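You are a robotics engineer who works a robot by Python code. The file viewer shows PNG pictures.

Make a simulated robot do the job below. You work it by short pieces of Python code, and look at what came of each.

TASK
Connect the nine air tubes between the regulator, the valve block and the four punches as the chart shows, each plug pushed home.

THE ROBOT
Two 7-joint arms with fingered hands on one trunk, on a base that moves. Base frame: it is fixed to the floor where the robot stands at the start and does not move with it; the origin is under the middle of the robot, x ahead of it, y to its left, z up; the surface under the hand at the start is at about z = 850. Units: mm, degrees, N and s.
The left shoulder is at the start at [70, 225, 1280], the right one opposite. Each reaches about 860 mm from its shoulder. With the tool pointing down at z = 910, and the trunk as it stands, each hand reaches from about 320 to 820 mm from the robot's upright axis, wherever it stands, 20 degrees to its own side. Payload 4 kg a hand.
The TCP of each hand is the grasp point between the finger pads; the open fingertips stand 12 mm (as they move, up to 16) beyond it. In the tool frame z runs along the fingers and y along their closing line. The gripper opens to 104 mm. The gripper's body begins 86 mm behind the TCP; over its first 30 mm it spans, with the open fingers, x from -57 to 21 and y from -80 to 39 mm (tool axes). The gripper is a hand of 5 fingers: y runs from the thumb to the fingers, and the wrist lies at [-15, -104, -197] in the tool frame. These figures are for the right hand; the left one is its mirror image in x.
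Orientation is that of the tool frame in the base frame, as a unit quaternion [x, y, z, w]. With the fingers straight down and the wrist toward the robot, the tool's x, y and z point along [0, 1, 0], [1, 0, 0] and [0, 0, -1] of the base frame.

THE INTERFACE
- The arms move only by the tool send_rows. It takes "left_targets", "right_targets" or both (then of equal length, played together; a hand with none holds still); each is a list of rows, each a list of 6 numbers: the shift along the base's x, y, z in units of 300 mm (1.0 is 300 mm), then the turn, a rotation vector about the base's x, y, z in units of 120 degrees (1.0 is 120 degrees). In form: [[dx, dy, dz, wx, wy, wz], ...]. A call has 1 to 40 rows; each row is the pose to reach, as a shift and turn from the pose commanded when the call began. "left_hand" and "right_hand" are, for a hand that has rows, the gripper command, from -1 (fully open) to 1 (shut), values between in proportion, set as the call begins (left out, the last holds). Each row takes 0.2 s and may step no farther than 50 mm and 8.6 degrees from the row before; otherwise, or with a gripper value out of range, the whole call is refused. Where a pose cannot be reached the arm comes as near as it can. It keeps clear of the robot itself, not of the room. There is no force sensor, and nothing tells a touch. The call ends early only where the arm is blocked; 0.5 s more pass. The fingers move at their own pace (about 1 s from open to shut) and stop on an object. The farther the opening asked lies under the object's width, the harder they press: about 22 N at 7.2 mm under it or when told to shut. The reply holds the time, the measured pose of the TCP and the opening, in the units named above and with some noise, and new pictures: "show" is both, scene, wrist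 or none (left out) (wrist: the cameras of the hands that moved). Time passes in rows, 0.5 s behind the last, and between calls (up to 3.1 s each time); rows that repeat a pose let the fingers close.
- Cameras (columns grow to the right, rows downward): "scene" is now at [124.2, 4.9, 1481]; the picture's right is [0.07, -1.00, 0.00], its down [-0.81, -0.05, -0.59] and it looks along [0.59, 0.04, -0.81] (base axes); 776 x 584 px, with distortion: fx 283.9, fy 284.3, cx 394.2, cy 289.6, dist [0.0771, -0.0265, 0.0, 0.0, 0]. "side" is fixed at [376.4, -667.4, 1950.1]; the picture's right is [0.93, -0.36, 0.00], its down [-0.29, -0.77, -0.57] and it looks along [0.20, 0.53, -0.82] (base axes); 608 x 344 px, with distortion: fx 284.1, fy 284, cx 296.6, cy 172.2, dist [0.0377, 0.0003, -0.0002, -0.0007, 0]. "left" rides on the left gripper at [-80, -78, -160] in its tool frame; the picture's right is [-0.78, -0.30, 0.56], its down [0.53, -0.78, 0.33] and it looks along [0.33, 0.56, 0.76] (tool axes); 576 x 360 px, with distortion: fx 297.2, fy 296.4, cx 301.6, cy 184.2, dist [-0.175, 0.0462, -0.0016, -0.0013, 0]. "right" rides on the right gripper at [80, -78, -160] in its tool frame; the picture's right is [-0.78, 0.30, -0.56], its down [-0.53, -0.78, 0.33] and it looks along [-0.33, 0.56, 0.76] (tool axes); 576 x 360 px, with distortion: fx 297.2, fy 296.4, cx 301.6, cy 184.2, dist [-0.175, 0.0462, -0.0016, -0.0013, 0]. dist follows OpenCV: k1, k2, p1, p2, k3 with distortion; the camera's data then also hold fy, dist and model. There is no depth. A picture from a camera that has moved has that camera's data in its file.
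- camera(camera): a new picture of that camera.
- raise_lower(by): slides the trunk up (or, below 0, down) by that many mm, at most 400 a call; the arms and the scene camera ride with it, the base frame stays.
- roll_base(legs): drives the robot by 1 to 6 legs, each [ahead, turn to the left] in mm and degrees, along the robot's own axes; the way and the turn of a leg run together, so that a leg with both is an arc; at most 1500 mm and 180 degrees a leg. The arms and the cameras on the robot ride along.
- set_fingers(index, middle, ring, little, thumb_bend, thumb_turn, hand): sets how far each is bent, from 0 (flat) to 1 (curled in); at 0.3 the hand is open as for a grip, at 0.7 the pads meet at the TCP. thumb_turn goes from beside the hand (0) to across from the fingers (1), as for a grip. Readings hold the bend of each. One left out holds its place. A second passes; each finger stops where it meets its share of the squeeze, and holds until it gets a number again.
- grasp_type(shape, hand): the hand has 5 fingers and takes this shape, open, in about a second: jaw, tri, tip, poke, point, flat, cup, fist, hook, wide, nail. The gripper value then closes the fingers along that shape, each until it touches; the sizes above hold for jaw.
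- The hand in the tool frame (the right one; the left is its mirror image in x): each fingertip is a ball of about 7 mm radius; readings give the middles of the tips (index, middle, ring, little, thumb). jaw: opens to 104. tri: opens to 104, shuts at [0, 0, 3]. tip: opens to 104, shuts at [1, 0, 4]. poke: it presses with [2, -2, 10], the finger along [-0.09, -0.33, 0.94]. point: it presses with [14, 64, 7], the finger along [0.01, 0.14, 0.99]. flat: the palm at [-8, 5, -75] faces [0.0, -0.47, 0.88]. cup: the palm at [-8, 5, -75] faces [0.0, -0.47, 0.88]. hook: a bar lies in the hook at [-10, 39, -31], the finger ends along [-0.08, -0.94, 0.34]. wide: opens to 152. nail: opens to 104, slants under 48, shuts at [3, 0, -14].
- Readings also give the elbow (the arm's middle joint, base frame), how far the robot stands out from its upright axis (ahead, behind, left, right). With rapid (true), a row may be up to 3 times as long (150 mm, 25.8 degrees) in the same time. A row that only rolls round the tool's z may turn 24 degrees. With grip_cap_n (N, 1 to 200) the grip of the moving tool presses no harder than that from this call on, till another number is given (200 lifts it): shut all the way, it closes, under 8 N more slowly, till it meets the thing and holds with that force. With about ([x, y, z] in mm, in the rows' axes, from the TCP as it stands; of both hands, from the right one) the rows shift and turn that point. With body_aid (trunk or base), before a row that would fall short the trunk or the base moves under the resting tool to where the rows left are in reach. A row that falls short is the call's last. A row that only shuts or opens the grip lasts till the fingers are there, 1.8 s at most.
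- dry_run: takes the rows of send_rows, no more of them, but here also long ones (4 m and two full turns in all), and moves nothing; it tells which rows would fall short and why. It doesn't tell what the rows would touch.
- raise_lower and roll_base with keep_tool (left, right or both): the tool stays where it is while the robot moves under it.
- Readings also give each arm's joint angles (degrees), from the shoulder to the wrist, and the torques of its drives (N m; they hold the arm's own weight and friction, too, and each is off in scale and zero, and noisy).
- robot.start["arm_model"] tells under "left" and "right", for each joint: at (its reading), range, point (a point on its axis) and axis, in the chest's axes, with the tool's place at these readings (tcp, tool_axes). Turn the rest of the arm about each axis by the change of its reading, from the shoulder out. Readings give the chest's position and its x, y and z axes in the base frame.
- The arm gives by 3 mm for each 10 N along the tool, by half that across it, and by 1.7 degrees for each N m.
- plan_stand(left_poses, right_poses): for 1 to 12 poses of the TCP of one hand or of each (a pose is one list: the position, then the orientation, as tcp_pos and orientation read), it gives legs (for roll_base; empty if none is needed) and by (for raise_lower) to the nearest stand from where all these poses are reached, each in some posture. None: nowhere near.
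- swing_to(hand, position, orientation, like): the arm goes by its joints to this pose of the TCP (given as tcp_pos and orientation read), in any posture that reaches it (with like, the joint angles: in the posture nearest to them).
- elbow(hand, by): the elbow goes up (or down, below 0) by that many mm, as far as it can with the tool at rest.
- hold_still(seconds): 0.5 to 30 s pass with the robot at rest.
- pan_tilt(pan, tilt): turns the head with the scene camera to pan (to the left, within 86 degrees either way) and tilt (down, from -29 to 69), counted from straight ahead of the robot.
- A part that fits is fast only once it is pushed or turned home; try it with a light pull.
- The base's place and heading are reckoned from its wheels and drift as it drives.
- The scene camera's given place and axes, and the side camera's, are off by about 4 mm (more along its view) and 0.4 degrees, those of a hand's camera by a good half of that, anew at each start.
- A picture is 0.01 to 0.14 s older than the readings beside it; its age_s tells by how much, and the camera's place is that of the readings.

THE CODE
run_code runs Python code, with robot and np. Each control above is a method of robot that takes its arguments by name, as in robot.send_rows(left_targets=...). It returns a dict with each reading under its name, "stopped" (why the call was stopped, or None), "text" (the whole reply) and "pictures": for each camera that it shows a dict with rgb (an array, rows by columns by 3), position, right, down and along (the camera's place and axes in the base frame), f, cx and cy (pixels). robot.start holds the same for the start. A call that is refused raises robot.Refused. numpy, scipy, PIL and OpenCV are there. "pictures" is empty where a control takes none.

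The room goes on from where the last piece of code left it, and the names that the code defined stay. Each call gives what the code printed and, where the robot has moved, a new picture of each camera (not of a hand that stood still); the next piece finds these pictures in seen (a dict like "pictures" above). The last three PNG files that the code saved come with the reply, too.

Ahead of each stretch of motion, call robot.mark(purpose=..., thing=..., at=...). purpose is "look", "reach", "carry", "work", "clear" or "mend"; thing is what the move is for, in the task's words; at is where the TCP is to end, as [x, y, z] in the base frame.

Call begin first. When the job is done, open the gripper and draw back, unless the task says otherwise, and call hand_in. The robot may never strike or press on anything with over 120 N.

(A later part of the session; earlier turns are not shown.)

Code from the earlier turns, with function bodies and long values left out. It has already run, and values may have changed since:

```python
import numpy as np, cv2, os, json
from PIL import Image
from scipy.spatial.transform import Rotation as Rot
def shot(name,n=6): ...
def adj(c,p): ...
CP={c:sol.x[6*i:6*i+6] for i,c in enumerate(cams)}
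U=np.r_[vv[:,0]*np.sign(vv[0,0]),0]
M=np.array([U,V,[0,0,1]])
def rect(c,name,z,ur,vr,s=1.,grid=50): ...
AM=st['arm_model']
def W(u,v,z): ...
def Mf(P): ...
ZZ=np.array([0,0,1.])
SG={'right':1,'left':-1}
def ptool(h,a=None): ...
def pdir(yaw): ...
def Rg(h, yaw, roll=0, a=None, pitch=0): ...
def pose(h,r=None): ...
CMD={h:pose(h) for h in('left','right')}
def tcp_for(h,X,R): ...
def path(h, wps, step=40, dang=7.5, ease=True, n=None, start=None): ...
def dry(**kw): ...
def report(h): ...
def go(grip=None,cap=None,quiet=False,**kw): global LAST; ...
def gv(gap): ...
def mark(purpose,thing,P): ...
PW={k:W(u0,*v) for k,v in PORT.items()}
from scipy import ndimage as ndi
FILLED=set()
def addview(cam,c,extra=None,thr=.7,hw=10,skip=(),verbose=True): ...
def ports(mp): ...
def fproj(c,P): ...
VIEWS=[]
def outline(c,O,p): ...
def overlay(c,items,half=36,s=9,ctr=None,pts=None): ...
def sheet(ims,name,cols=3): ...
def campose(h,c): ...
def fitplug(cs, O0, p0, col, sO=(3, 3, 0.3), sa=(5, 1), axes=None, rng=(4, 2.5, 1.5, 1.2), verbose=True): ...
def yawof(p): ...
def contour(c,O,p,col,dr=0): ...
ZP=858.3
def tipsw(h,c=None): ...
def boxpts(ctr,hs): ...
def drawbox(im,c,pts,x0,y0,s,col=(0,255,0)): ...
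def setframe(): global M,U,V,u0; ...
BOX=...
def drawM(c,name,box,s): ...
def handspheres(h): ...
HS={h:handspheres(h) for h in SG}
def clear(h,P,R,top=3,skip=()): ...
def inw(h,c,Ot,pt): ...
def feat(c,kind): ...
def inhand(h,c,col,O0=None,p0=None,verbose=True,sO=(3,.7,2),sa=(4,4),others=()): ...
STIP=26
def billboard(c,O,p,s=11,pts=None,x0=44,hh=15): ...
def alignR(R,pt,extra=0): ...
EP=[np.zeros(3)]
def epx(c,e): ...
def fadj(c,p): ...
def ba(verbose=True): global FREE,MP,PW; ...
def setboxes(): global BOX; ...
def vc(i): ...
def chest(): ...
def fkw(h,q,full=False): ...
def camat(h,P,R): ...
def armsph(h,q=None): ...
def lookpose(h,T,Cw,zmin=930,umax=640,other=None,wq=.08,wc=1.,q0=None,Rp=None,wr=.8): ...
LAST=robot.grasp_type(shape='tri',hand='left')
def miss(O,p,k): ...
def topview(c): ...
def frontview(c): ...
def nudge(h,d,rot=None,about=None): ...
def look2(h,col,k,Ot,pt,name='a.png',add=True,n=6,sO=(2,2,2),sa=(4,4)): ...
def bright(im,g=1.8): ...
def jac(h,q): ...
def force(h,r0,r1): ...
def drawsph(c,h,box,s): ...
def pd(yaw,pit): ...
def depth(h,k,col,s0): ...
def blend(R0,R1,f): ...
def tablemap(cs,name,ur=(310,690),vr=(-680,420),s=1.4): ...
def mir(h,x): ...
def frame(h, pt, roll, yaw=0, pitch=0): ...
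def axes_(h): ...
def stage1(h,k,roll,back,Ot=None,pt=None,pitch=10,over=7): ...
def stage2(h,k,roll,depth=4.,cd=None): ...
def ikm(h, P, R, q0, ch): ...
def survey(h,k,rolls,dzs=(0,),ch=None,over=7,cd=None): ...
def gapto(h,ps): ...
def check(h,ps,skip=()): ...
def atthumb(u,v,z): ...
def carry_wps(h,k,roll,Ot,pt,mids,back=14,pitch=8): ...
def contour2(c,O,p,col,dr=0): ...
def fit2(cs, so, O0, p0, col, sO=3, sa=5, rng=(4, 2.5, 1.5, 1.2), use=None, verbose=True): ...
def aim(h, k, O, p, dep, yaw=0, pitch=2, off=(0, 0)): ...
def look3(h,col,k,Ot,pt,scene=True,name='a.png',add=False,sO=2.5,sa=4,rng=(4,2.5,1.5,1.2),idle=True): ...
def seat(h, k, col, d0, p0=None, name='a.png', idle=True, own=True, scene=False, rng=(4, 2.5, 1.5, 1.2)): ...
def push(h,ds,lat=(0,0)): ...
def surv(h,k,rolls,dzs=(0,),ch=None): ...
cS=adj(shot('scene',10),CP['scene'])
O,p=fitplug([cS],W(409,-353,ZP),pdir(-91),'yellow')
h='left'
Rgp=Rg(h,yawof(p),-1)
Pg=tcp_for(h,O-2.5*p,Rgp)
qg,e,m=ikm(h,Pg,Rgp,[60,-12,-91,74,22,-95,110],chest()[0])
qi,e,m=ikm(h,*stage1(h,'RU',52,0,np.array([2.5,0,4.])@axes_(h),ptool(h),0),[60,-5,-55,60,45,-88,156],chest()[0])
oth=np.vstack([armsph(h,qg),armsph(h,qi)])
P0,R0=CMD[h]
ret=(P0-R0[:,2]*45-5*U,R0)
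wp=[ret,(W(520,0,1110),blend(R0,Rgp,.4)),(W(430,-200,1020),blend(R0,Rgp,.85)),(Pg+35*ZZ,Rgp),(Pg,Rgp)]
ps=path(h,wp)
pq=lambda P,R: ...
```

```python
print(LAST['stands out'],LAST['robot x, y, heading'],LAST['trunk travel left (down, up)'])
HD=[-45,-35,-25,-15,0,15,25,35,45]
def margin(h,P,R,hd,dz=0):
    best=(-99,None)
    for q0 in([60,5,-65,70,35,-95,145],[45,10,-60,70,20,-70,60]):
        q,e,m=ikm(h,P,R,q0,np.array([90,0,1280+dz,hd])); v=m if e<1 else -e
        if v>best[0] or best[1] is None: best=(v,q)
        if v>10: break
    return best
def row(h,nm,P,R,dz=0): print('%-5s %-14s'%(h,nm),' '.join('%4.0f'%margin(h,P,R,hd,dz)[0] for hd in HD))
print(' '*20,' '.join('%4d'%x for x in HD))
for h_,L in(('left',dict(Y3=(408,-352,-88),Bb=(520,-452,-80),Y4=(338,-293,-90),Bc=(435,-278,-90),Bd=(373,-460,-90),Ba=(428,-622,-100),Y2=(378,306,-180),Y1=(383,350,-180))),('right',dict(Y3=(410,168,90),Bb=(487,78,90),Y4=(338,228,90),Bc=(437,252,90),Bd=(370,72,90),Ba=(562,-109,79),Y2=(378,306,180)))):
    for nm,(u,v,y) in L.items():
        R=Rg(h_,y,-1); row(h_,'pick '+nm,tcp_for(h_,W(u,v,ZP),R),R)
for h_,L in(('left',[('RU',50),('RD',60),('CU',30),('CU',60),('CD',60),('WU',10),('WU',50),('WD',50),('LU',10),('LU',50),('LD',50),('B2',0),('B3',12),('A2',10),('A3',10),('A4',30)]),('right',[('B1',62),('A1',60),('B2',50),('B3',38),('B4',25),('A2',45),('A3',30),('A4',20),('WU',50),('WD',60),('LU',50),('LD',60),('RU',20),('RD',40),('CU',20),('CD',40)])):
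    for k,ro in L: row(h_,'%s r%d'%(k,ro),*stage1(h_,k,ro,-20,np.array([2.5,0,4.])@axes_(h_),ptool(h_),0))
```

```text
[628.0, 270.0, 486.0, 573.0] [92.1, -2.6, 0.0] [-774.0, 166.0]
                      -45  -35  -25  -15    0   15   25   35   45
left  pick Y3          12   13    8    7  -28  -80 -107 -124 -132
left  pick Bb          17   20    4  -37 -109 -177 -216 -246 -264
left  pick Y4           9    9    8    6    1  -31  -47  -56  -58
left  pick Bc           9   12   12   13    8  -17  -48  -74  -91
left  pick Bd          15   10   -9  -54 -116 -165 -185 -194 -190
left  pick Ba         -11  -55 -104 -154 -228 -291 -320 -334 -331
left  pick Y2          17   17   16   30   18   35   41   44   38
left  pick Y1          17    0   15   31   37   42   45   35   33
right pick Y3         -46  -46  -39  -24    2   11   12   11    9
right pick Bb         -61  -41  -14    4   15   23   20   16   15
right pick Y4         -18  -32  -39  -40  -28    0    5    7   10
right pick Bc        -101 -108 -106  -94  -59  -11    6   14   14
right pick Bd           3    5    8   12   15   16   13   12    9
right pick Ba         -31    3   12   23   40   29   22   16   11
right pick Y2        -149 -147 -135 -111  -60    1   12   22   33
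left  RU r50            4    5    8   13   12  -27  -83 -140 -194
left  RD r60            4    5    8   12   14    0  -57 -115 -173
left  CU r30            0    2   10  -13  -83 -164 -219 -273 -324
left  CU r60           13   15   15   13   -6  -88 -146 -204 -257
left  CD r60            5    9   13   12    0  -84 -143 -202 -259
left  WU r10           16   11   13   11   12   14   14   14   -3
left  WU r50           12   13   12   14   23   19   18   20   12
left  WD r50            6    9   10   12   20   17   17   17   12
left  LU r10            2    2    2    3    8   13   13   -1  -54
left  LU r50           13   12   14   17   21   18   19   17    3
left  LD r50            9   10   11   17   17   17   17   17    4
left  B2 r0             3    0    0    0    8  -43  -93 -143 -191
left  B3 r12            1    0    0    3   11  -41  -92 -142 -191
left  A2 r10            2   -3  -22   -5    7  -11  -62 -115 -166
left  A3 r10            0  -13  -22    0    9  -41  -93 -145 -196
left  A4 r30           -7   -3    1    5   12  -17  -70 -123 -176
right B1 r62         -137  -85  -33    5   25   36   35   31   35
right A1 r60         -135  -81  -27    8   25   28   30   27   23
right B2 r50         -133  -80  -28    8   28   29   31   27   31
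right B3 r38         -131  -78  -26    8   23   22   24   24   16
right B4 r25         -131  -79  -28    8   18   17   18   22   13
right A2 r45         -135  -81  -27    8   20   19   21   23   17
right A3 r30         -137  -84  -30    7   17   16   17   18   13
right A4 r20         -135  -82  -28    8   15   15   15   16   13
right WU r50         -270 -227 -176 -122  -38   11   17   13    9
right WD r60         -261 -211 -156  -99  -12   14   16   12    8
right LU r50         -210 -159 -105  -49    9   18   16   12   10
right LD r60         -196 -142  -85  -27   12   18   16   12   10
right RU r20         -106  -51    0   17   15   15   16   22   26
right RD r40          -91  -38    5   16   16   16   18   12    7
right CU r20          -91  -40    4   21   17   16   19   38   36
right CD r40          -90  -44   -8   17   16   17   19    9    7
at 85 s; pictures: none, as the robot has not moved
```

```python
def room(h,k,filled,rolls,yaw=0,pitch=0):
    global FILLED
    keep=FILLED; FILLED=set(filled)|{'P','OUT'}; out=[]
    for ro in rolls:
        R=frame(h,ptool(h),ro,yaw,pitch); P=PW[k]+10*U-R@(np.array([2.5,0,4.])@axes_(h)+ptool(h)*STIP)
        HSk=HS[h]; HS[h]=HSk[:33]; c=clear(h,P,R,top=1)[0]; HS[h]=HSk; out.append('%d:%.0f%s'%(ro,c[0],c[1].replace('plug','*')))
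    FILLED=keep; print(h,k,filled,' '.join(out))
print(HS['right'].round(0).tolist())
C1=['B1','A1']; C4=['B4','A4']
room('left','B2',C1+C4,range(-25,25,5)); room('left','B2',C1,range(-25,25,5)); room('right','B2',C1,range(30,70,5)); room('right','B2',C1+C4,range(-20,70,10))
room('left','B3',C1+C4+['B2'],range(-10,40,5)); room('left','B3',C1+C4,range(-10,40,5)); room('right','B3',C1+['B2'],range(20,60,5))
room('left','A2',C1+C4+['B2','B3'],range(-20,40,5)); room('left','A3',C1+C4+['B2','B3','A2'],range(-20,40,5))
room('right','A2',C1+['B2','B3','B4'],range(0,70,10));room('right','A3',C1+['B2','B3','B4','A2'],range(0,70,10))
room('right','B4',C1+['RU','RD'],range(5,45,5)); room('right','A4',C1+['RU','RD','B4'],range(0,55,5))
room('right','B1',['A1'],range(55,80,3)); room('right','A1',['B1','RU'],range(40,80,5))
room('left','CU',['RU','RD'],range(0,70,10)); room('left','CD',['RU','RD','CU'],range(0,80,10)); room('left','RU',C1+C4,range(10,70,10)); room('left','RD',C1+C4+['RU'],range(10,80,10))
```

```text
[[89.0, -83.0, -163.0, 16.0], [86.0, -88.0, -161.0, 16.0], [78.0, -79.0, -170.0, 16.0], [75.0, -84.0, -168.0, 16.0], [65.0, -84.0, -167.0, 9.0], [52.0, -84.0, -168.0, 9.0], [38.0, -85.0, -170.0, 9.0], [25.0, -85.0, -171.0, 9.0], [-15.0, -104.0, -197.0, 37.0], [-15.0, -80.0, -165.0, 37.0], [-15.0, -62.0, -141.0, 36.0], [-5.0, -35.0, -118.0, 26.0], [-30.0, -35.0, -118.0, 26.0], [0.0, -5.0, -98.0, 21.0], [-36.0, -5.0, -98.0, 21.0], [-18.0, -5.0, -98.0, 21.0], [11.0, 25.0, -78.0, 11.0], [-9.0, 28.0, -78.0, 11.0], [-28.0, 25.0, -80.0, 11.0], [-46.0, 18.0, -86.0, 11.0], [9.0, 33.0, -35.0, 9.0], [-10.0, 35.0, -35.0, 9.0], [8.0, 24.0, -12.0, 8.0], [-10.0, 25.0, -12.0, 8.0], [7.0, 13.0, 4.0, 7.0], [-10.0, 13.0, 4.0, 7.0], [-27.0, 27.0, -35.0, 9.0], [-26.0, -2.0, -38.0, 8.0], [-42.0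, 18.0, -48.0, 8.0], [-38.0, -4.0, -48.0, 8.0], [0.0, -15.0, 3.0, 9.0], [2.0, -28.0, -17.0, 10.0], [6.0, -38.0, -52.0, 13.0], [8.0, -30.0, -78.0, 17.0]]
left B2 ['B1', 'A1', 'B4', 'A4'] -25:-16R -20:-12R -15:-0R -10:0*A1 -5:-2*A1 0:-2*A1 5:-1*A1 10:-2gauge 15:-10reg 20:-16reg
left B2 ['B1', 'A1'] -25:-16R -20:-12R -15:-0R -10:0*A1 -5:-2*A1 0:-2*A1 5:-1*A1 10:-2gauge 15:-10reg 20:-16reg
right B2 ['B1', 'A1'] 30:-16reg 35:-13reg 40:4gauge 45:4block 50:4block 55:4block 60:4block 65:-2R
right B2 ['B1', 'A1', 'B4', 'A4'] -20:-12L -10:-13*A1 0:-17*OUT 10:-24*OUT 20:-16reg 30:-16reg 40:-3*A4 50:-9*A4 60:-21*A4
left B3 ['B1', 'A1', 'B4', 'A4', 'B2'] -10:-16R -5:-16R 0:-13*A4 5:-9*A4 10:-3*A4 15:1*B2 20:0*B2 25:-0reg 30:-16reg 35:-16reg
left B3 ['B1', 'A1', 'B4', 'A4'] -10:-16R -5:-16R 0:-13*A4 5:-9*A4 10:-3*A4 15:3*A4 20:4block 25:-0reg 30:-16reg 35:-16reg
right B3 ['B1', 'A1', 'B2'] 20:-16reg 25:-2reg 30:4block 35:4block 40:4block 45:4block 50:-3R 55:-16R
left A2 ['B1', 'A1', 'B4', 'A4', 'B2', 'B3'] -20:-12R -15:-3gauge -10:-9gauge -5:-11gauge 0:-11gauge 5:-11gauge 10:-11gauge 15:-10gauge 20:-10gauge 25:-10gauge 30:-12knob 35:-16*OUT
left A3 ['B1', 'A1', 'B4', 'A4', 'B2', 'B3', 'A2'] -20:-16R -15:-16R -10:-6R -5:4R 0:4block 5:3gauge 10:-4gauge 15:-9gauge 20:-8gauge 25:-9gauge 30:-10gauge 35:-10gauge
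right A2 ['B1', 'A1', 'B2', 'B3', 'B4'] 0:-14*OUT 10:-13knob 20:-13knob 30:-6gauge 40:3gauge 50:4block 60:4block
right A3 ['B1', 'A1', 'B2', 'B3', 'B4', 'A2'] 0:-16knob 10:-13knob 20:-1gauge 30:4block 40:4block 50:4block 60:-1R
right B4 ['B1', 'A1', 'RU', 'RD'] 5:-16reg 10:-8reg 15:4block 20:4block 25:4block 30:4block 35:2R 40:-14R
right A4 ['B1', 'A1', 'RU', 'RD', 'B4'] 0:-7gauge 5:-1gauge 10:4block 15:4block 20:4block 25:4block 30:4block 35:4block 40:1*RU 45:-3*RU 50:-11*RD
right B1 ['A1'] 55:-0*A1 58:0*A1 61:0*A1 64:1*A1 67:1*A1 70:2*A1 73:3sol 76:-3sol 79:-6sol
right A1 ['B1', 'RU'] 40:-10gauge 45:-10gauge 50:-8gauge 55:-2gauge 60:4block 65:4block 70:4block 75:4block
left CU ['RU', 'RD'] 0:4C 10:4C 20:4C 30:4C 40:4C 50:4C 60:-3*RD
left CD ['RU', 'RD', 'CU'] 0:4C 10:4C 20:4C 30:4C 40:4C 50:4C 60:4C 70:4C
left RU ['B1', 'A1', 'B4', 'A4'] 10:4R 20:4R 30:4R 40:4R 50:4R 60:4R
left RD ['B1', 'A1', 'B4', 'A4', 'RU'] 10:4R 20:4R 30:4R 40:4R 50:4R 60:4R 70:4R
at 85 s; pictures: none, as the robot has not moved
```

```python
def qsim(h,ps,q0=None):
    q=np.array(LAST[h+'_joint angles'],float) if q0 is None else q0; c,Rch=chest(); ch=np.r_[c,np.degrees(np.arctan2(Rch[1,0],Rch[0,0]))]; out=[];ms=[]
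    for P,R in ps:
        q,e,m=ikm(h,P,R,q,ch); out.append(q); ms.append(m if e<1.5 else -e)
    return out,ms
def gap2(qa,qb):
    n=max(len(qa),len(qb)); g=[]
    for i in range(n):
        A=armsph('left',qa[min(i,len(qa)-1)]); B=armsph('right',qb[min(i,len(qb)-1)])
        g.append((np.linalg.norm(A[:,None,:3]-B[None,:,:3],axis=2)-A[:,None,3]-B[None,:,3]).min())
    return np.round(g).astype(int)
def both(left=None,right=None,dr=True,q0={}):
    qs={}; kw={}
    for h,ps in(('left',left),('right',right)):
        if ps is None: qs[h]=[np.array(q0.get(h,LAST[h+'_joint angles']),float)]; continue
        qs[h],ms=qsim(h,ps,q0.get(h)); kw[h]=ps; print(h,len(ps),'margin %.0f'%min(ms),'end q',qs[h][-1].round().astype(int),'clear',min(clear(h,*q)[0] for q in ps))
    g=gap2(qs['left'],qs['right']); print('arms apart',g.min(),'at',g.argmin())
    if dr:
        n=max(map(len,kw.values())); t=dry(**{h:(list(p)+[p[-1]]*(n-len(p)))[:40] for h,p in kw.items()}); print([l[:300] for l in t.split('\n') if 'fingertips' not in l])
    return qs
OT=lambda h:np.array([2.5,0,4.])@axes_(h)
O,p=fitplug([cS],W(409,177,ZP),pdir(90),'yellow'); sheet([billboard(cS,O,p,s=8)],'a.png')
h='right'; Rgp=Rg(h,yawof(p),-1); Pg=tcp_for(h,O-2.5*p,Rgp)
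qg,e,m=ikm(h,Pg,Rgp,[60,-12,-91,74,22,-95,110],chest()[0]); print(qg.round(),e,m)
qi,e,m=ikm(h,*stage1(h,'B1',62,0,OT(h),ptool(h),0),[47,5,-50,67,55,-81,124],chest()[0])
Rm=frame(h,ptool(h),15,60); qm,e,m=ikm(h,W(450,60,920),Rm,qg,chest()[0])
oth=np.vstack([armsph(h,qg),armsph(h,qi),armsph(h,qm)])
PL,RL,qL=lookpose('left',PW['B1']-15*U,W(580,250,1040),other=oth,Rp=CMD['left'][1],zmin=900,wr=.5)
```

```text
plug [409.38 175.58 858.3 ] yaw 90.5 pitch 0.2 x [-1.42 -0.38  0.    0.46  0.2   0.27] sd [0.31 0.25 0.3  1.41 0.98] n [35] cost 25.6
[ 36. -18. -98.  88.   0. -93.  91.] 0.0014773667154244737 0.808967198471489
look q [ -9.  56. -17. 118.  64. -34. 142.] tcp [593.62  81.95 944.5 ] cam [ 585.62  251.3  1042.58] px [[362.65 240.35]] z [ 0.4  -0.92 -0.03] y [ 0.2   0.12 -0.97] pen [0.   0.   2.02 0.  ] turn 22.75175883791229
at 85 s; pictures: a.png
```

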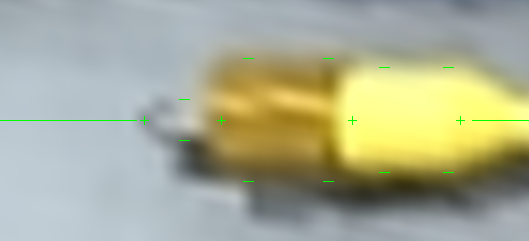

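```python
def mask(c,col):
    im=c['rgb'].astype(np.float32); Rr,G,B=im[...,0],im[...,1],im[...,2]; S=Rr+G+B+45
    return {'red':(Rr-np.maximum(G,B))/S>.09,'blue':((B-Rr)/S>.13)&((B-G)/S>.05),'yellow':((np.minimum(Rr,G)-B)/S>.085)&(G>.8*Rr)}[col]
def cloud(col,cs,ur=(400,640),vr=(-120,60),zr=(853,1110),st=3,tol=.8):
    G=np.stack(np.meshgrid(np.arange(*ur,st),np.arange(*vr,st),np.arange(*zr,st),indexing='ij'),-1).reshape(-1,3).astype(float)
    for c in cs:
        D=ndi.distance_transform_edt(~mask(c,col)); uv=fproj(c,G@M); ok=(ndi.map_coordinates(D,[uv[:,1],uv[:,0]],order=1,cval=99)<tol); G=G[ok]
    return G
cR=adj(shot('right',4),CP['right']); cD=adj(shot('side',8),CP['side'])
RED=cloud('red',[cS,cR,cD]); print(len(RED))
for u in range(480,640,20):
    g=RED[(RED[:,0]>=u)&(RED[:,0]<u+20)]
    if len(g): print(u,[x.mean(0).round().tolist() for x in(g[g[:,2]<985],g[g[:,2]>=985]) if len(x)])
Image.fromarray(cv2.resize(cR['rgb'],None,fx=1.5,fy=1.5)).save('a.png')
```

```text
1144
500 [[512.0, -36.0, 963.0], [508.0, -53.0, 1013.0]]
520 [[530.0, -27.0, 948.0], [529.0, -60.0, 1035.0]]
540 [[550.0, -21.0, 936.0], [549.0, -61.0, 1047.0]]
560 [[570.0, -18.0, 930.0], [569.0, -60.0, 1057.0]]
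580 [[587.0, -17.0, 931.0], [589.0, -57.0, 1063.0]]
600 [[607.0, -18.0, 936.0], [610.0, -53.0, 1066.0]]
620 [[634.0, -22.0, 946.0], [631.0, -51.0, 1063.0]]
at 85 s; pictures: a.png
```

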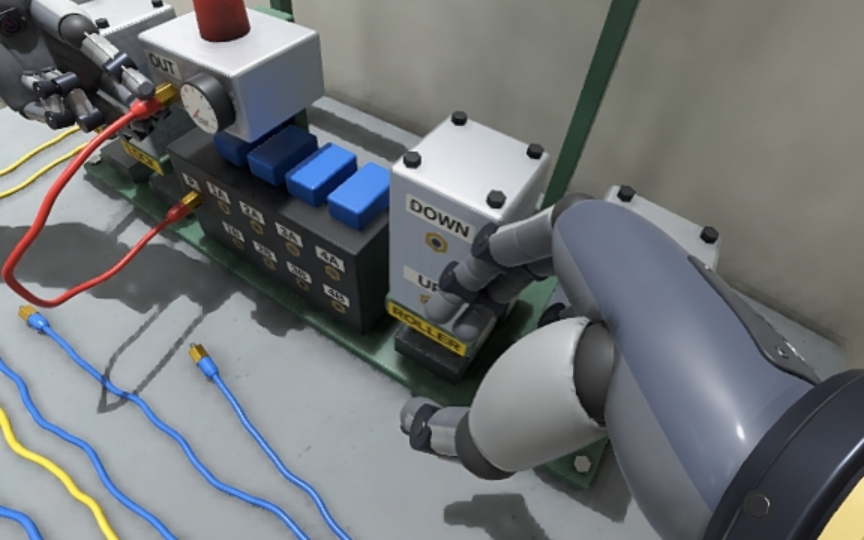

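```python
from scipy.spatial import cKDTree
TUBES={'red':RED[RED[:,0]<632]}
def tclear(h,ps,skip=()):
    out={}
    for k,G in TUBES.items():
        if k in skip or not len(G): continue
        T=cKDTree(G); out[k]=[int(round((T.query((P+HS[h][:,:3]@R.T)@M.T)[0]-HS[h][:,3]).min())) for P,R in ps]
    return {k:(min(v),int(np.argmin(v))) for k,v in out.items()}
def same(*pl):
    return max(len(p) for p in pl)
P0,R0=CMD['left']; wl=[(P0-R0[:,2]*40-4*U,R0),(W(612,60,1030),blend(R0,RL,.5)),(PL,RL)]
pl=[(P0-R0[:,2]*.5,R0)]+path('left',wl,step=30)
Pg=tcp_for('right',O-2.5*p,Rgp)-4.5*U; P0,R0=CMD['right']
wr=[(W(470,-240,1030),blend(R0,Rgp,.4)),(W(400,0,970),blend(R0,Rgp,.9)),(Pg+35*ZZ,Rgp)]
pr=path('right',wr)
qs=both(pl,pr+[(Pg,Rgp)]); print(tclear('left',pl),tclear('right',pr),[clear('left',*q,top=1)[0][:2] for q in pl])
```

```text
left 10 margin 23 end q [-13  41  -4 118  63 -49 131] clear (-3.3, 'plugOUT', 30)
right 18 margin 0 end q [ 27 -17 -92  88  -9 -93  82] clear (49.0, 'C', 21)
arms apart 28 at 17
["right hand would fall short: row 15, 16, 17, 18 (row 15: the arm would meet the robot's body; short by 32.0 mm and 0.0 degrees; no clear posture reaches the last pose from here; it does with the base -100.0 mm ahead and 0.0 to the left and the trunk moved by -150.0; it does with the tool turned by ["]
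{'red': (4, 0)} {'red': (54, 9)} [(-3.3, 'plugOUT'), (3.1, 'plugOUT'), (10.3, 'L'), (20.9, 'L'), (30.8, 'L'), (39.2, 'W'), (36.7, 'W'), (51.8, 'W'), (56.4, 'L'), (58.4, 'L')]
at 85 s; pictures: scene, side
```

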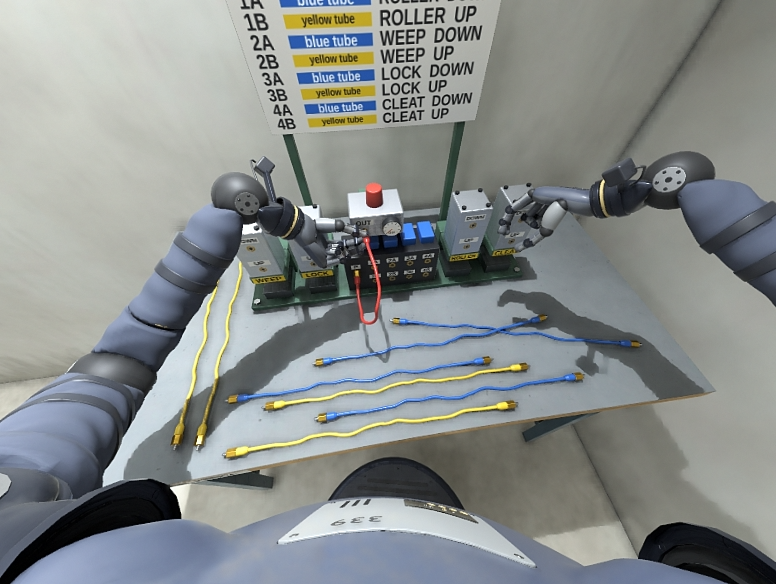

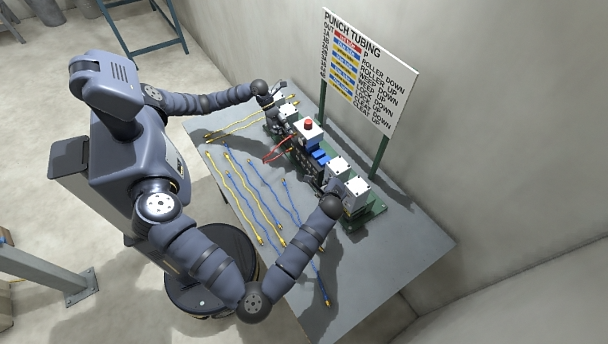

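```python
import re
def heading(): Rch=chest()[1]; return np.degrees(np.arctan2(Rch[1,0],Rch[0,0]))
def probe(h,P,R,hd,dz=0,via=None,use='right',dx=0):
    # would hand h reach (P,R) with the base turned to hd? tested with hand `use` from the present stand
    c,Rch=chest(); Q=Rot.from_rotvec(ZZ*np.radians(hd)).as_matrix(); Pl=Q.T@(P-c-ZZ*dz)-[dx,0,0]; Rl=Q.T@R
    if h!=use: S=np.diag([1,-1,1.]); Pl=S@Pl; Rl=S@Rl@np.diag([-1,1,1.])
    P2=c+Rch@Pl; R2=Rch@Rl; P0,R0=CMD[use]
    w=[(c+Rch@[470,-100*SG[use],-280],blend(R0,R2,.6)),(P2+30*ZZ,R2),(P2,R2)]
    t=dry(**{use:w}); m=re.search(r'short by ([\d.]+) mm and ([\d.]+)',t)
    return 'ok' if t.startswith('every') else ('B' if 'body' in t.split(';')[0] else 'x')+('%.0f'%float(m.group(1)) if m else t[:60])
for h_,nm,(u,v,y),hs in(('right','Y3l',(405,176,90),(5,10,15,20)),('right','Y3l dragged',(415,100,100),(-10,-5,0,5)),('right','Y3l dragged2',(415,30,100),(-20,-15,-10,0)),('right','Bb_l',(487,78,90),(-15,-10,-5,0)),('right','Bc_l',(437,252,90),(20,25,30,35)),('right','Bd_l',(370,72,90),(-10,0,10,25)),
   ('left','Y3r',(408,-352,-88),(-10,-15,-20,-30)),('left','Y4r',(338,-293,-90),(-15,-20,-30,-40)),('left','Bb_r',(520,-452,-80),(-25,-30,-35,-40)),('left','Ba_r',(428,-622,-100),(-45,-50,-55,-60))):
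    R=Rg(h_,y,-1); print(nm,[(hd,probe(h_,tcp_for(h_,W(u,v,ZP),R),R,hd)) for hd in hs])
for h_,k,ro,hs in(('left','RU',50,(0,-20,-30,-40)),('left','RD',60,(0,-20,-30,-40)),('left','CU',45,(-20,-30,-40,-50)),('left','CD',60,(-20,-30,-40,-50)),('right','B1',62,(-15,-10,0,10)),('right','B4',25,(-15,-10,0)),('left','B2',3,(-10,0,5)),('left','B3',12,(-10,0,5))):
    print(k,ro,[(hd,probe(h_,*stage1(h_,k,ro,-20,OT(h_),ptool(h_),0),hd)) for hd in hs])
```

```text
Y3l [(5, 'B25'), (10, 'ok'), (15, 'ok'), (20, 'ok')]
Y3l dragged [(-10, 'ok'), (-5, 'ok'), (0, 'ok'), (5, 'ok')]
Y3l dragged2 [(-20, 'ok'), (-15, 'ok'), (-10, 'ok'), (0, 'ok')]
Bb_l [(-15, 'B10'), (-10, 'ok'), (-5, 'ok'), (0, 'ok')]
Bc_l [(20, 'B14'), (25, 'ok'), (30, 'ok'), (35, 'ok')]
Bd_l [(-10, 'B63'), (0, 'B35'), (10, 'B12'), (25, 'ok')]
Y3r [(-10, 'ok'), (-15, 'ok'), (-20, 'ok'), (-30, 'ok')]
Y4r [(-15, 'ok'), (-20, 'ok'), (-30, 'ok'), (-40, 'ok')]
Bb_r [(-25, 'x39'), (-30, 'x22'), (-35, 'ok'), (-40, 'ok')]
Ba_r [(-45, 'x54'), (-50, 'ok'), (-55, 'ok'), (-60, 'ok')]
RU 50 [(0, 'ok'), (-20, 'ok'), (-30, 'ok'), (-40, 'ok')]
RD 60 [(0, 'ok'), (-20, 'ok'), (-30, 'ok'), (-40, 'ok')]
CU 45 [(-20, 'ok'), (-30, 'ok'), (-40, 'ok'), (-50, 'ok')]
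CD 60 [(-20, 'ok'), (-30, 'ok'), (-40, 'ok'), (-50, 'ok')]
B1 62 [(-15, 'x61'), (-10, 'x21'), (0, 'ok'), (10, 'ok')]
B4 25 [(-15, 'x23'), (-10, 'x7'), (0, 'ok')]
B2 3 [(-10, 'ok'), (0, 'x15'), (5, 'x24')]
B3 12 [(-10, 'ok'), (0, 'x23'), (5, 'x30')]
at 85 s; pictures: scene, side
```

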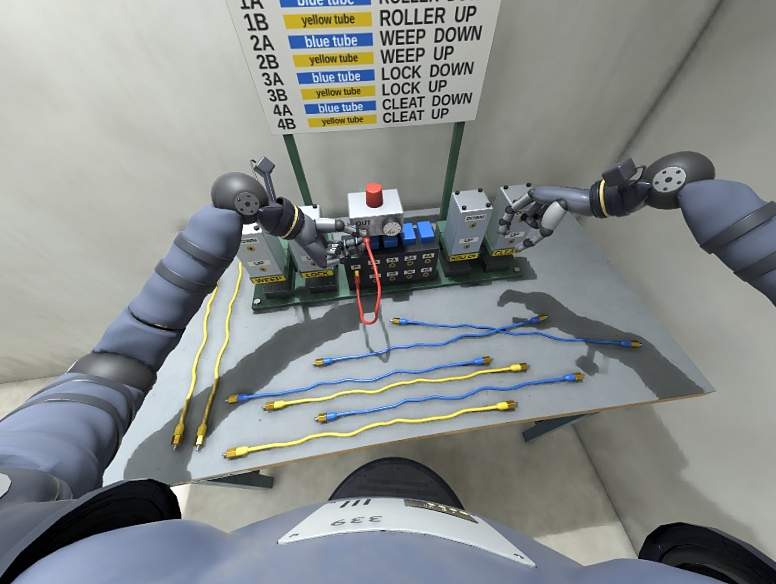

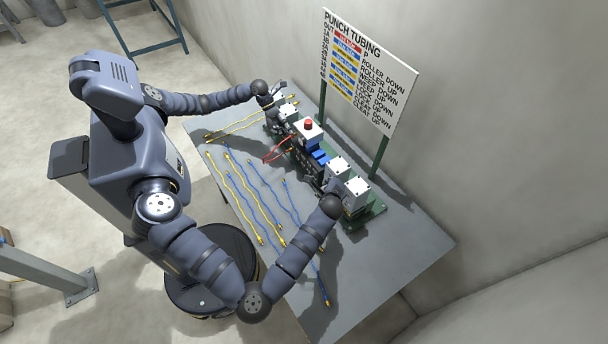

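```python
def armclear(h,q,hd=None,dz=0):
    # clearance of the whole arm from the machine and the hanging tubes, base turned to hd
    S=armsph(h,q).copy(); c,Rch=chest()
    if hd is not None: Q=Rot.from_rotvec(ZZ*np.radians(hd-heading())).as_matrix(); S[:,:3]=(S[:,:3]-c)@Q.T+c+ZZ*dz
    C=S[:,:3]@M.T; out=[]
    for k,b in BOX.items():
        b=np.array(b).reshape(3,2); out.append((round(float((np.linalg.norm(np.maximum(np.maximum(b[:,0]-C,C-b[:,1]),0),axis=1)-S[:,3]).min())),k))
    t=[(round(float((cKDTree(G).query(C)[0]-S[:,3]).min())),k) for k,G in TUBES.items() if len(G)]
    return min(out),min(t),round(float((C[:,2]-S[:,3]).min()))
h='left'; P0,R0=CMD[h]; R1=Rg(h,-51,8)
wl=[(P0-R0[:,2]*40-4*U,R0),(W(545,40,1085),blend(R0,R1,.4)),(W(450,-40,990),R1)]
pl=[(P0-R0[:,2]*.5,R0)]+path(h,wl,step=35); qs=both(pl); print(tclear(h,pl))
for hd in(0,-10,-20,-30,-37): print(hd,armclear('left',qs['left'][-1],hd),armclear('right',qs['right'][-1],hd))
for hd in(-37,-50):
  for k,ro in(('RU',45),('RD',60),('CU',45),('CD',60)):
    q,e,m=ikm(h,*stage1(h,k,ro,-10,OT(h),ptool(h),0),[60,5,-65,70,35,-95,145],np.array([90,0,1280,hd])); print(hd,k,q.round(),round(e),round(m),armclear(h,q,hd))
```

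```text
left 15 margin 3 end q [  90   17 -108  130   67 -104  169] clear (-3.3, 'plugOUT', 30)
arms apart 219 at 14
['every row is in reach']
{'red': (4, 0)}
0 ((171, 'gauge'), (27, 'red'), 976) ((31, 'C'), (252, 'red'), 1063)
-10 ((163, 'L'), (29, 'red'), 976) ((95, 'C'), (333, 'red'), 1063)
-20 ((152, 'knob'), (84, 'red'), 976) ((189, 'C'), (413, 'red'), 1063)
-30 ((132, 'knob'), (135, 'red'), 976) ((295, 'C'), (489, 'red'), 1063)
-37 ((141, 'knob'), (162, 'red'), 976) ((369, 'C'), (541, 'red'), 1063)
-37 RU [  33.   27.  -17.  102.   37. -115.  167.] 0 0 ((2, 'R'), (-6, 'red'), 969)
-37 RD [  30.   28.   -6.  111.   42. -111.  167.] 0 4 ((4, 'R'), (16, 'red'), 992)
-37 CU [  45.   11.  -19.   80.   23. -111.  162.] 0 4 ((2, 'C'), (-12, 'red'), 969)
-37 CD [  41.   12.  -11.   93.   27. -108.  162.] 0 7 ((4, 'C'), (-21, 'red'), 1008)
-50 RU [  16.   39.    1.  112.   42. -115.  170.] 0 0 ((2, 'R'), (-10, 'red'), 969)
-50 RD [  13.   36.   15.  121.   48. -112.  168.] 0 3 ((4, 'R'), (10, 'red'), 986)
-50 CU [  34.   25.   -7.   94.   28. -115.  165.] 0 0 ((2, 'C'), (-30, 'red'), 969)
-50 CD [  31.   23.    3.  105.   31. -113.  164.] 0 2 ((4, 'C'), (-35, 'red'), 988)
at 85 s; pictures: scene, side
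```

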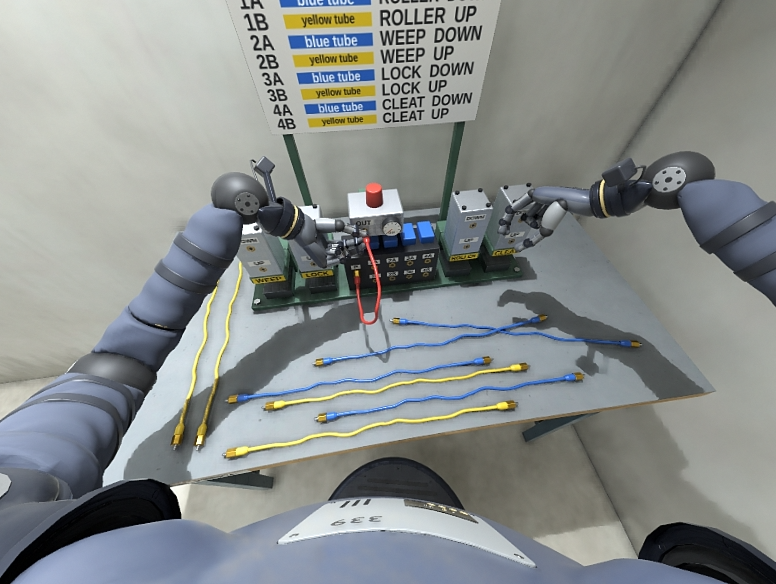

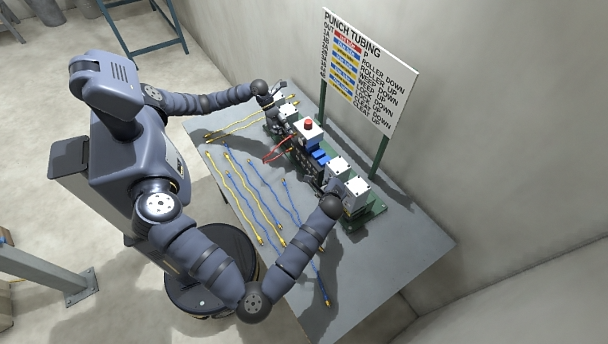

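```python
def best(h,P,R,hd,dz,q0):
    q,e,m=ikm(h,P,R,q0,np.array([90,0,1280+dz,hd])); a=armclear(h,q,hd,dz); return (m if e<1 else -e),a[1][0],q
for hd in(-15,-25,-37):
  for dz in(0,50,100):
    s='hd %d dz %d |'%(hd,dz)
    for nm,(u,v,y) in dict(Y3=(408,-352,-88),Y4=(338,-293,-90),Bb=(520,-452,-80)).items():
        R=Rg(h,y,-1); m,a,q=best(h,tcp_for(h,W(u,v,ZP),R),R,hd,dz,[60,-12,-91,74,22,-95,110]); s+=' %s %.0f/%d'%(nm,m,a)
    for k,ros in(('RU',(45,55,65)),('RD',(60,70)),('CU',(45,55)),('CD',(60,70))):
        s+=' |'+k
        for ro in ros:
            m,a,q=best(h,*stage1(h,k,ro,-10,OT(h),ptool(h),0),hd,dz,[60,5,-65,70,35,-95,145]); s+=' %.0f/%d'%(m,a)
    print(s)
```

```text
hd -15 dz 0 | Y3 8/51 Y4 7/58 Bb -37/88 |RU 9/27 14/15 16/7 |RD 11/45 15/36 |CU 10/74 12/41 |CD 11/50 13/32
hd -15 dz 50 | Y3 7/83 Y4 10/76 Bb -48/115 |RU 14/48 16/35 16/25 |RD 15/62 16/56 |CU 10/105 13/70 |CD 12/76 15/57
hd -15 dz 100 | Y3 5/123 Y4 11/118 Bb -61/140 |RU 16/69 16/58 17/44 |RD 16/84 17/75 |CU 8/144 13/99 |CD 13/106 16/83
hd -25 dz 0 | Y3 14/58 Y4 9/79 Bb 4/103 |RU 4/9 10/2 16/-2 |RD 7/29 13/23 |CU 12/25 14/11 |CD 13/13 14/4
hd -25 dz 50 | Y3 16/62 Y4 11/79 Bb -3/145 |RU 10/31 15/22 16/17 |RD 12/50 16/46 |CU 14/60 15/39 |CD 14/47 15/35
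hd -25 dz 100 | Y3 15/94 Y4 13/90 Bb -19/170 |RU 15/55 16/47 17/36 |RD 16/71 17/66 |CU 14/94 15/72 |CD 15/79 15/63
hd -37 dz 0 | Y3 13/81 Y4 4/79 Bb 19/65 |RU 0/-6 7/-9 15/-8 |RD 4/16 11/13 |CU 4/-12 11/-21 |CD 7/-21 14/-15
hd -37 dz 50 | Y3 13/59 Y4 7/80 Bb 20/98 |RU 6/16 14/13 17/10 |RD 9/39 16/35 |CU 11/22 15/16 |CD 13/15 15/12
hd -37 dz 100 | Y3 17/76 Y4 11/90 Bb 15/146 |RU 13/44 16/37 17/31 |RD 15/62 17/61 |CU 14/60 15/47 |CD 15/54 16/48
at 85 s; pictures: none, as the robot has not moved
```

```python
res=[]
for nm,(u,v,y),hs in(('Y3r',(408,-352,-88),(-38,)),('Y4r',(338,-293,-90),(-38,)),('Bb_r',(520,-452,-80),(-38,-42)),('Ba_r',(428,-622,-100),(-52,-56,-60))):
    R=Rg('left',y,-1); r=[(hd,probe('left',tcp_for('left',W(u,v,ZP-3),R),R,hd,dz=80)) for hd in hs]; print(nm,r); res.append(r[0][1])
h='left'; P0,R0=CMD[h]; R1=Rg(h,-55,10)
wl=[(P0-R0[:,2]*40-4*U,R0),(W(545,45,1060),blend(R0,R1,.4)),(W(440,-40,900),R1)]
pl=[(P0-R0[:,2]*.5,R0)]+path(h,wl,step=35); qs=both(pl); print(tclear(h,pl))
for hd in(0,-10,-20,-30,-38): print(hd,armclear('left',qs['left'][-1],hd,80),armclear('left',qs['left'][-1],hd,0))
```

```text
Y3r [(-38, 'ok')]
Y4r [(-38, 'ok')]
Bb_r [(-38, 'ok'), (-42, 'ok')]
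Ba_r [(-52, 'x5'), (-56, 'x6'), (-60, 'ok')]
left 15 margin 6 end q [  71   20 -110  125   46 -104  161] clear (-3.3, 'plugOUT', 30)
arms apart 225 at 14
['every row is in reach']
{'red': (4, 0)}
0 ((176, 'W'), (31, 'red'), 966) ((128, 'W'), (28, 'red'), 886)
-10 ((155, 'W'), (35, 'red'), 966) ((100, 'W'), (37, 'red'), 886)
-20 ((143, 'L'), (81, 'red'), 966) ((83, 'L'), (78, 'red'), 886)
-30 ((123, 'knob'), (131, 'red'), 966) ((75, 'reg'), (62, 'red'), 886)
-38 ((126, 'knob'), (146, 'red'), 966) ((71, 'gauge'), (69, 'red'), 886)
at 85 s; pictures: scene, side
```

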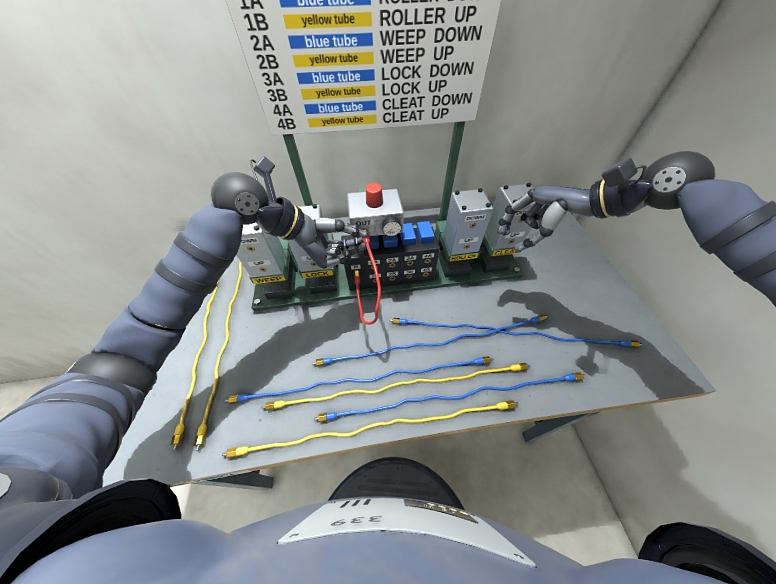

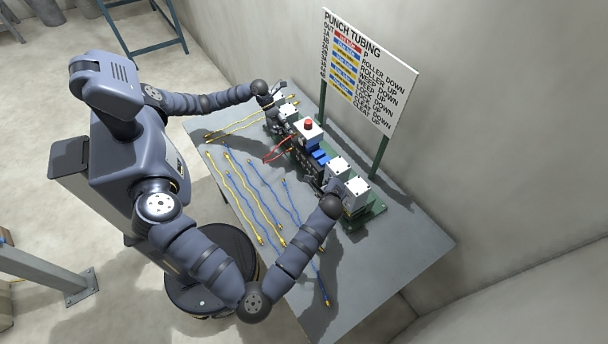

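```python
def resync():
    for h in('left','right'): CMD[h]=pose(h)
def basemove(turn=0,ahead=0,keep=None,legs=None):
    global LAST
    kw={} if keep is None else dict(keep_tool=keep)
    r=robot.roll_base(legs=[[ahead,turn]] if legs is None else legs,**kw); LAST=r; resync(); print('base',r['robot x, y, heading'],'stopped',r['stopped'])
    for v in VIEWS: v.setdefault('ep',len(EP)-1)
    EP.append(np.zeros(3)); addview('scene',shot('scene',10),hw=12); ba(True)
def trunk(by,keep=None):
    global LAST
    kw={} if keep is None else dict(keep_tool=keep)
    r=robot.raise_lower(by=by,**kw); LAST=r; resync(); print('chest',r['chest position'],'stopped',r['stopped'])
mark('clear','red tube, plug at OUT',pl[-1][0]); go(left=pl,grip=gv(26))
mark('reach','yellow tube for ROLLER UP',W(408,-350,900)); trunk(80); basemove(-38)
print(report('left'));print(report('right'))
```

```text
left: uvz [442.45 -42.04 900.1 ] err [ 2.45 -2.04  0.1 ] rot [-0.08 -0.33  0.16] gap 26.2 q [53, 23, -93, 125, 32, -115, 146] chest z 1280.0
chest [90.1, -0.4, 1358.1] stopped None
base [88.2, -0.7, -37.7] stopped None
scene 5 {'A4': [-1.0, 0.6], 'RD': [-1.1, 0.3], 'RU': [-1.0, 0.3], 'CD': [-1.2, 0.3], 'CU': [-1.2, 0.0]}
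rms 0.47 MP [ 669.17   12.22  -60.51   44.02  950.8   898.79  -16.56  940.69  -46.49 1067.48] EP [array([ 0.39, -1.8 , -0.34])] L [ 0.76  3.66 -3.57 -0.17  0.09  0.16] R [ 0.89 -0.3   4.44  0.04  0.2   0.17] last [-0.01  0.01  0.01 -0.   -0.   -0.  ]
left: uvz [ 356.67 -249.97  980.4 ] err [0. 0. 0.] rot [0. 0. 0.] gap 26.2 q [54, 23, -93, 125, 33, -115, 146] chest z 1358.9
right: uvz [ 296.28 -576.48 1156.9 ] err [0. 0. 0.] rot [0. 0. 0.] gap 32.3 q [62, 59, -59, 96, 100, -54, 9] chest z 1358.9
at 93 s; pictures: scene, right, left, side
```

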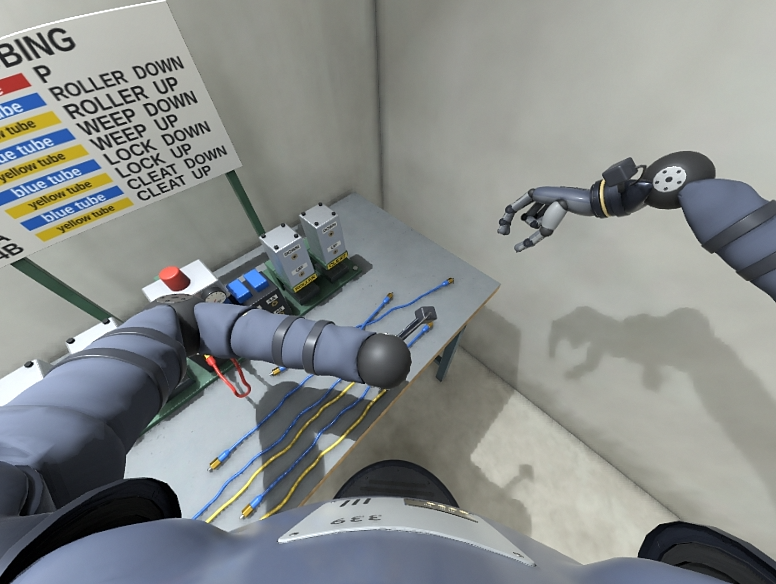

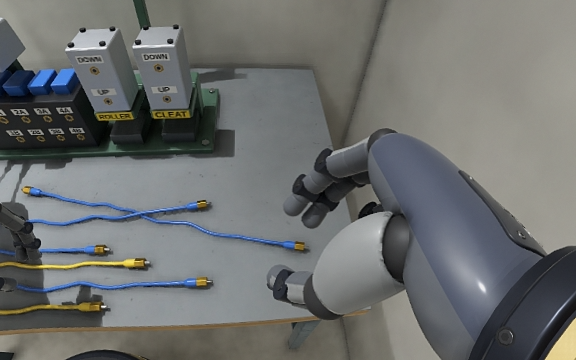

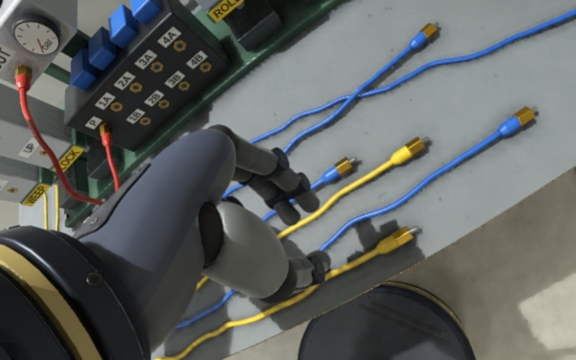

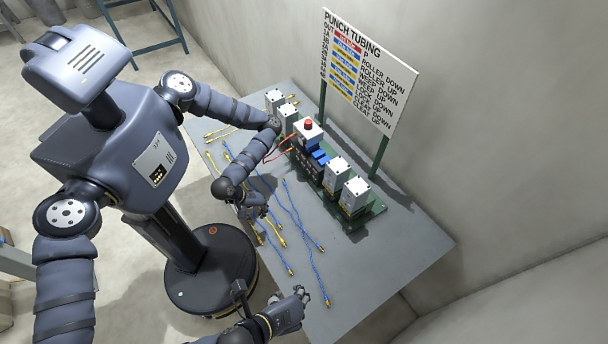

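```python
iL=addview('left',shot('left',8),hw=6); iR=addview('right',shot('right',8),hw=8); ba(True)
def locate(cs,u,v,yaw,col,so=None,name='a.png',rng=(5,3,1.5,1.2)):
    O,p=fitplug(cs,W(u,v,ZP),pdir(yaw),col,sO=(3,3,.3),rng=rng); sheet([billboard(c,O,p,s=8,x0=36) for c in cs],name); return O,p
O,p=locate([vc(iL),vc(iR)],408,-351,-88,'yellow')
```

```text
left 9 {'A1': [-0.6, -0.8], 'B1': [-0.6, -0.8], 'A2': [-0.7, -0.8], 'B2': [-0.7, -0.7], 'A3': [-0.7, -0.9], 'B3': [-0.8, -0.6], 'A4': [-0.8, -0.8], 'B4': [-0.8, -0.7], 'WU': [-0.5, -0.9]}
right 11 {'B1': [-0.6, -0.5], 'A2': [-0.6, -0.7], 'B2': [-0.4, -0.4], 'A3': [-0.4, -0.6], 'B3': [-0.2, -0.3], 'A4': [-0.3, -0.7], 'B4': [-0.4, -0.5], 'RD': [-0.3, -0.9], 'RU': [-0.3, -0.9], 'CD': [-0.1, -0.7], 'CU': [-0.1, -0.8]}
rms 0.47 MP [ 668.29   12.15  -60.07   44.01  950.75  898.77  -16.12  940.64  -46.06 1067.43] EP [array([-0.71, -2.28, -0.4 ])] L [ 0.66  3.58 -3.48 -0.15  0.08  0.18] R [ 0.98 -0.34  4.53  0.04  0.19  0.18] last [ 0.2  -0.14 -0.33  0.02 -0.05 -0.01]
plug [ 408.83 -349.01  858.51] yaw -86.8 pitch -0.1 x [-1.96  0.9   0.21  1.16 -0.1  -0.06  0.39] sd [0.15 0.14 0.26 0.73 0.95] n [32, 35] cost 43.9
at 93 s; pictures: a.png
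```

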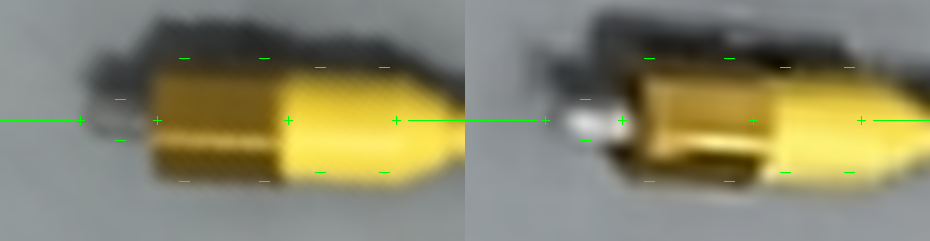

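```python
def grasp(h,O,p,side=0,s=-2.8,z=858.7,tilt=None,dy=0):
    R=Rg(h,yawof(p)+dy,-1,a=tilt); P=tcp_for(h,O+s*p,R)+side*R[:,1]; P[2]=z; return P,R
def down(h,G,mids=(),hov=30,step=40):
    P,R=G; return path(h,list(mids)+[(P+ZZ*hov,R),(P+ZZ*4,R)],step=step)+[G]
def chq(): return np.r_[chest()[0],heading()]
h='left'; G=grasp(h,O,p); pl=down(h,G)
qg=qsim(h,pl)[0][-1]; qi,e,m=ikm(h,*stage1(h,'RU',52,0,OT(h),ptool(h),0),[50,10,-40,90,40,-100,160],chq())
oth=np.vstack([armsph(h,qg),armsph(h,qi)])
PL,RL,qL=lookpose('right',PW['RU']-15*U,W(520,-520,1110),other=oth,Rp=Rg('right',75,20),zmin=900,wr=.5)
pr=path('right',[(PL,RL)]); qs=both(pl,pr)
```

```text
look q [ 59.  -1. -66.  25. 102. -62.  26.] tcp [ 530.79 -414.45  948.72] cam [ 515.29 -515.05 1115.78] px [[102.94 184.55]] z [ 0.15  0.91 -0.4 ] y [ 0.64 -0.4  -0.66] pen [0. 0. 0. 0.] turn 65.68594106455996
left 7 margin 12 end q [  64    6 -116   86   38  -93  154] clear (201.9, 'plate', 21)
right 11 margin 18 end q [ 59  -1 -68  25 105 -61  26] clear (109.5, 'C', 20)
arms apart 71 at 10
['every row is in reach']
at 93 s; pictures: scene, side
```

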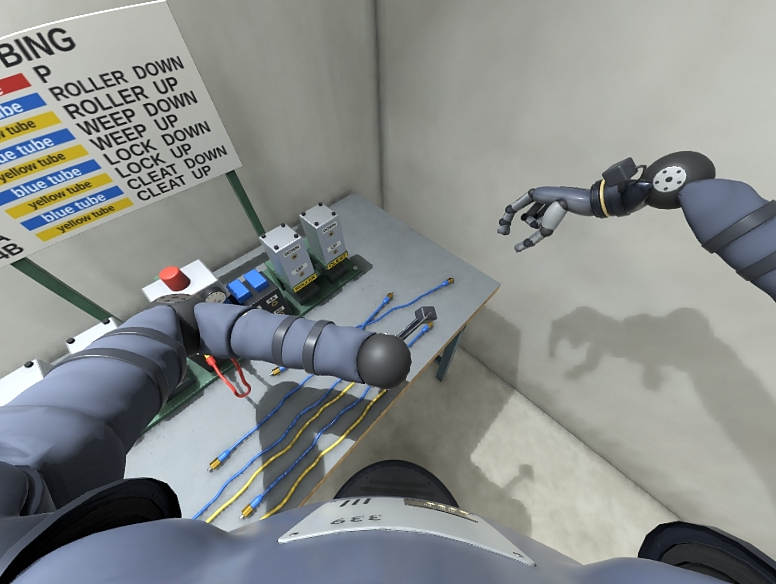

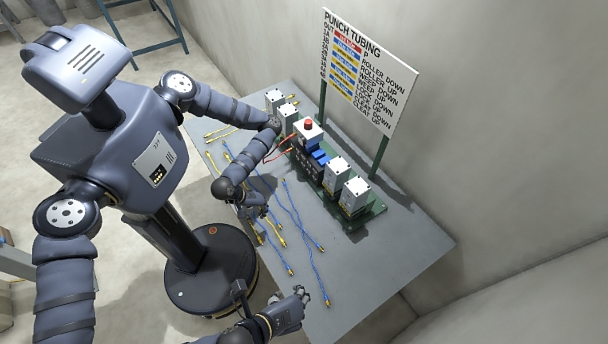

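```python
qs_=[qg,qi]
for P_,R_ in(grasp(h,W(520,-450,ZP),pdir(-80)),stage1(h,'CU',50,0,OT(h),ptool(h),0),stage1(h,'CD',62,0,OT(h),ptool(h),0),grasp(h,W(338,-291,ZP),pdir(-90)),(W(520,-420,960),Rg(h,-50,20))): qs_.append(ikm(h,P_,R_,qi,chq())[0])
oth=np.vstack([armsph(h,q) for q in qs_])
PL,RL,qL=lookpose('right',W(650,-335,1015),W(480,-640,1170),other=oth,Rp=Rg('right',75,10),zmin=920,wr=.5)
cL=camat('right',PL,RL); print({k:fproj(cL,PW[k][None])[0].round() for k in('RU','RD','CU','CD')})
pr=path('right',[(PL,RL)]); qs=both(pl,pr,dr=False)
```

```text
look q [ 65.   7. -62.  25. 104. -54.  30.] tcp [ 536.36 -561.94 1017.42] cam [ 473.94 -633.14 1188.61] px [[108.86 303.49]] z [ 0.46  0.77 -0.44] y [ 0.55 -0.64 -0.53] pen [0.   0.   6.48 0.  ] turn 74.80322435776948
{'RU': array([112., 311.]), 'RD': array([ 57., 322.]), 'CU': array([147., 255.]), 'CD': array([ 89., 258.])}
left 7 margin 12 end q [  64    6 -116   86   38  -93  154] clear (201.9, 'plate', 21)
right 9 margin 23 end q [ 65   7 -63  25 104 -54  30] clear (174.6, 'C', 24)
arms apart 132 at 3
at 93 s; pictures: none, as the robot has not moved
```

```python
mark('reach','yellow tube for ROLLER UP, right plug',G[0])
pl=[CMD['left']]*0+down(h,G,step=26); go(left=pl,right=pr)
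def atgrasp(h,col,O,p):
    c=shot(h,5); cc=adj(c,CP[h]); O,p=fitplug([cc],O,p,col,sO=(3,3,.3),verbose=False); P,R=campose(h,c); ax=axes_(h)
    print('plug',Mf(O),'yaw %.1f'%yawof(p),'in hand',ax@R.T@(O-P),np.degrees(ax@R.T@p)[1:],'tips z',[(P+R@np.array(LAST[h+'_fingertips'][i]))[2].round(1) for i in(0,1,4)])
    sheet([bright(billboard(cc,O,p,s=8,x0=36,hh=30),1.4)],'a.png'); return O,p
O,p=atgrasp(h,'yellow',O,p)
```

```text
left: uvz [ 408.14 -345.87  862.7 ] err [-0.43 -0.37  4.  ] rot [-0.03 -0.15  0.04] gap 26.9 q [51, 10, -99, 86, 22, -100, 141] chest z 1358.3
right: uvz [ 537.03 -560.1  1018.9 ] err [0.66 1.84 1.48] rot [ 0.04  0.38 -0.07] gap 32.3 q [64, 7, -61, 27, 102, -54, 32] chest z 1358.3
plug [ 409.1  -348.2   858.51] yaw -87.5 in hand [2.09 2.14 1.3 ] [-0.65  0.31] tips z [np.float64(857.3), np.float64(856.2), np.float64(856.7)]
at 96 s; pictures: scene, right, left, side, a.png
```

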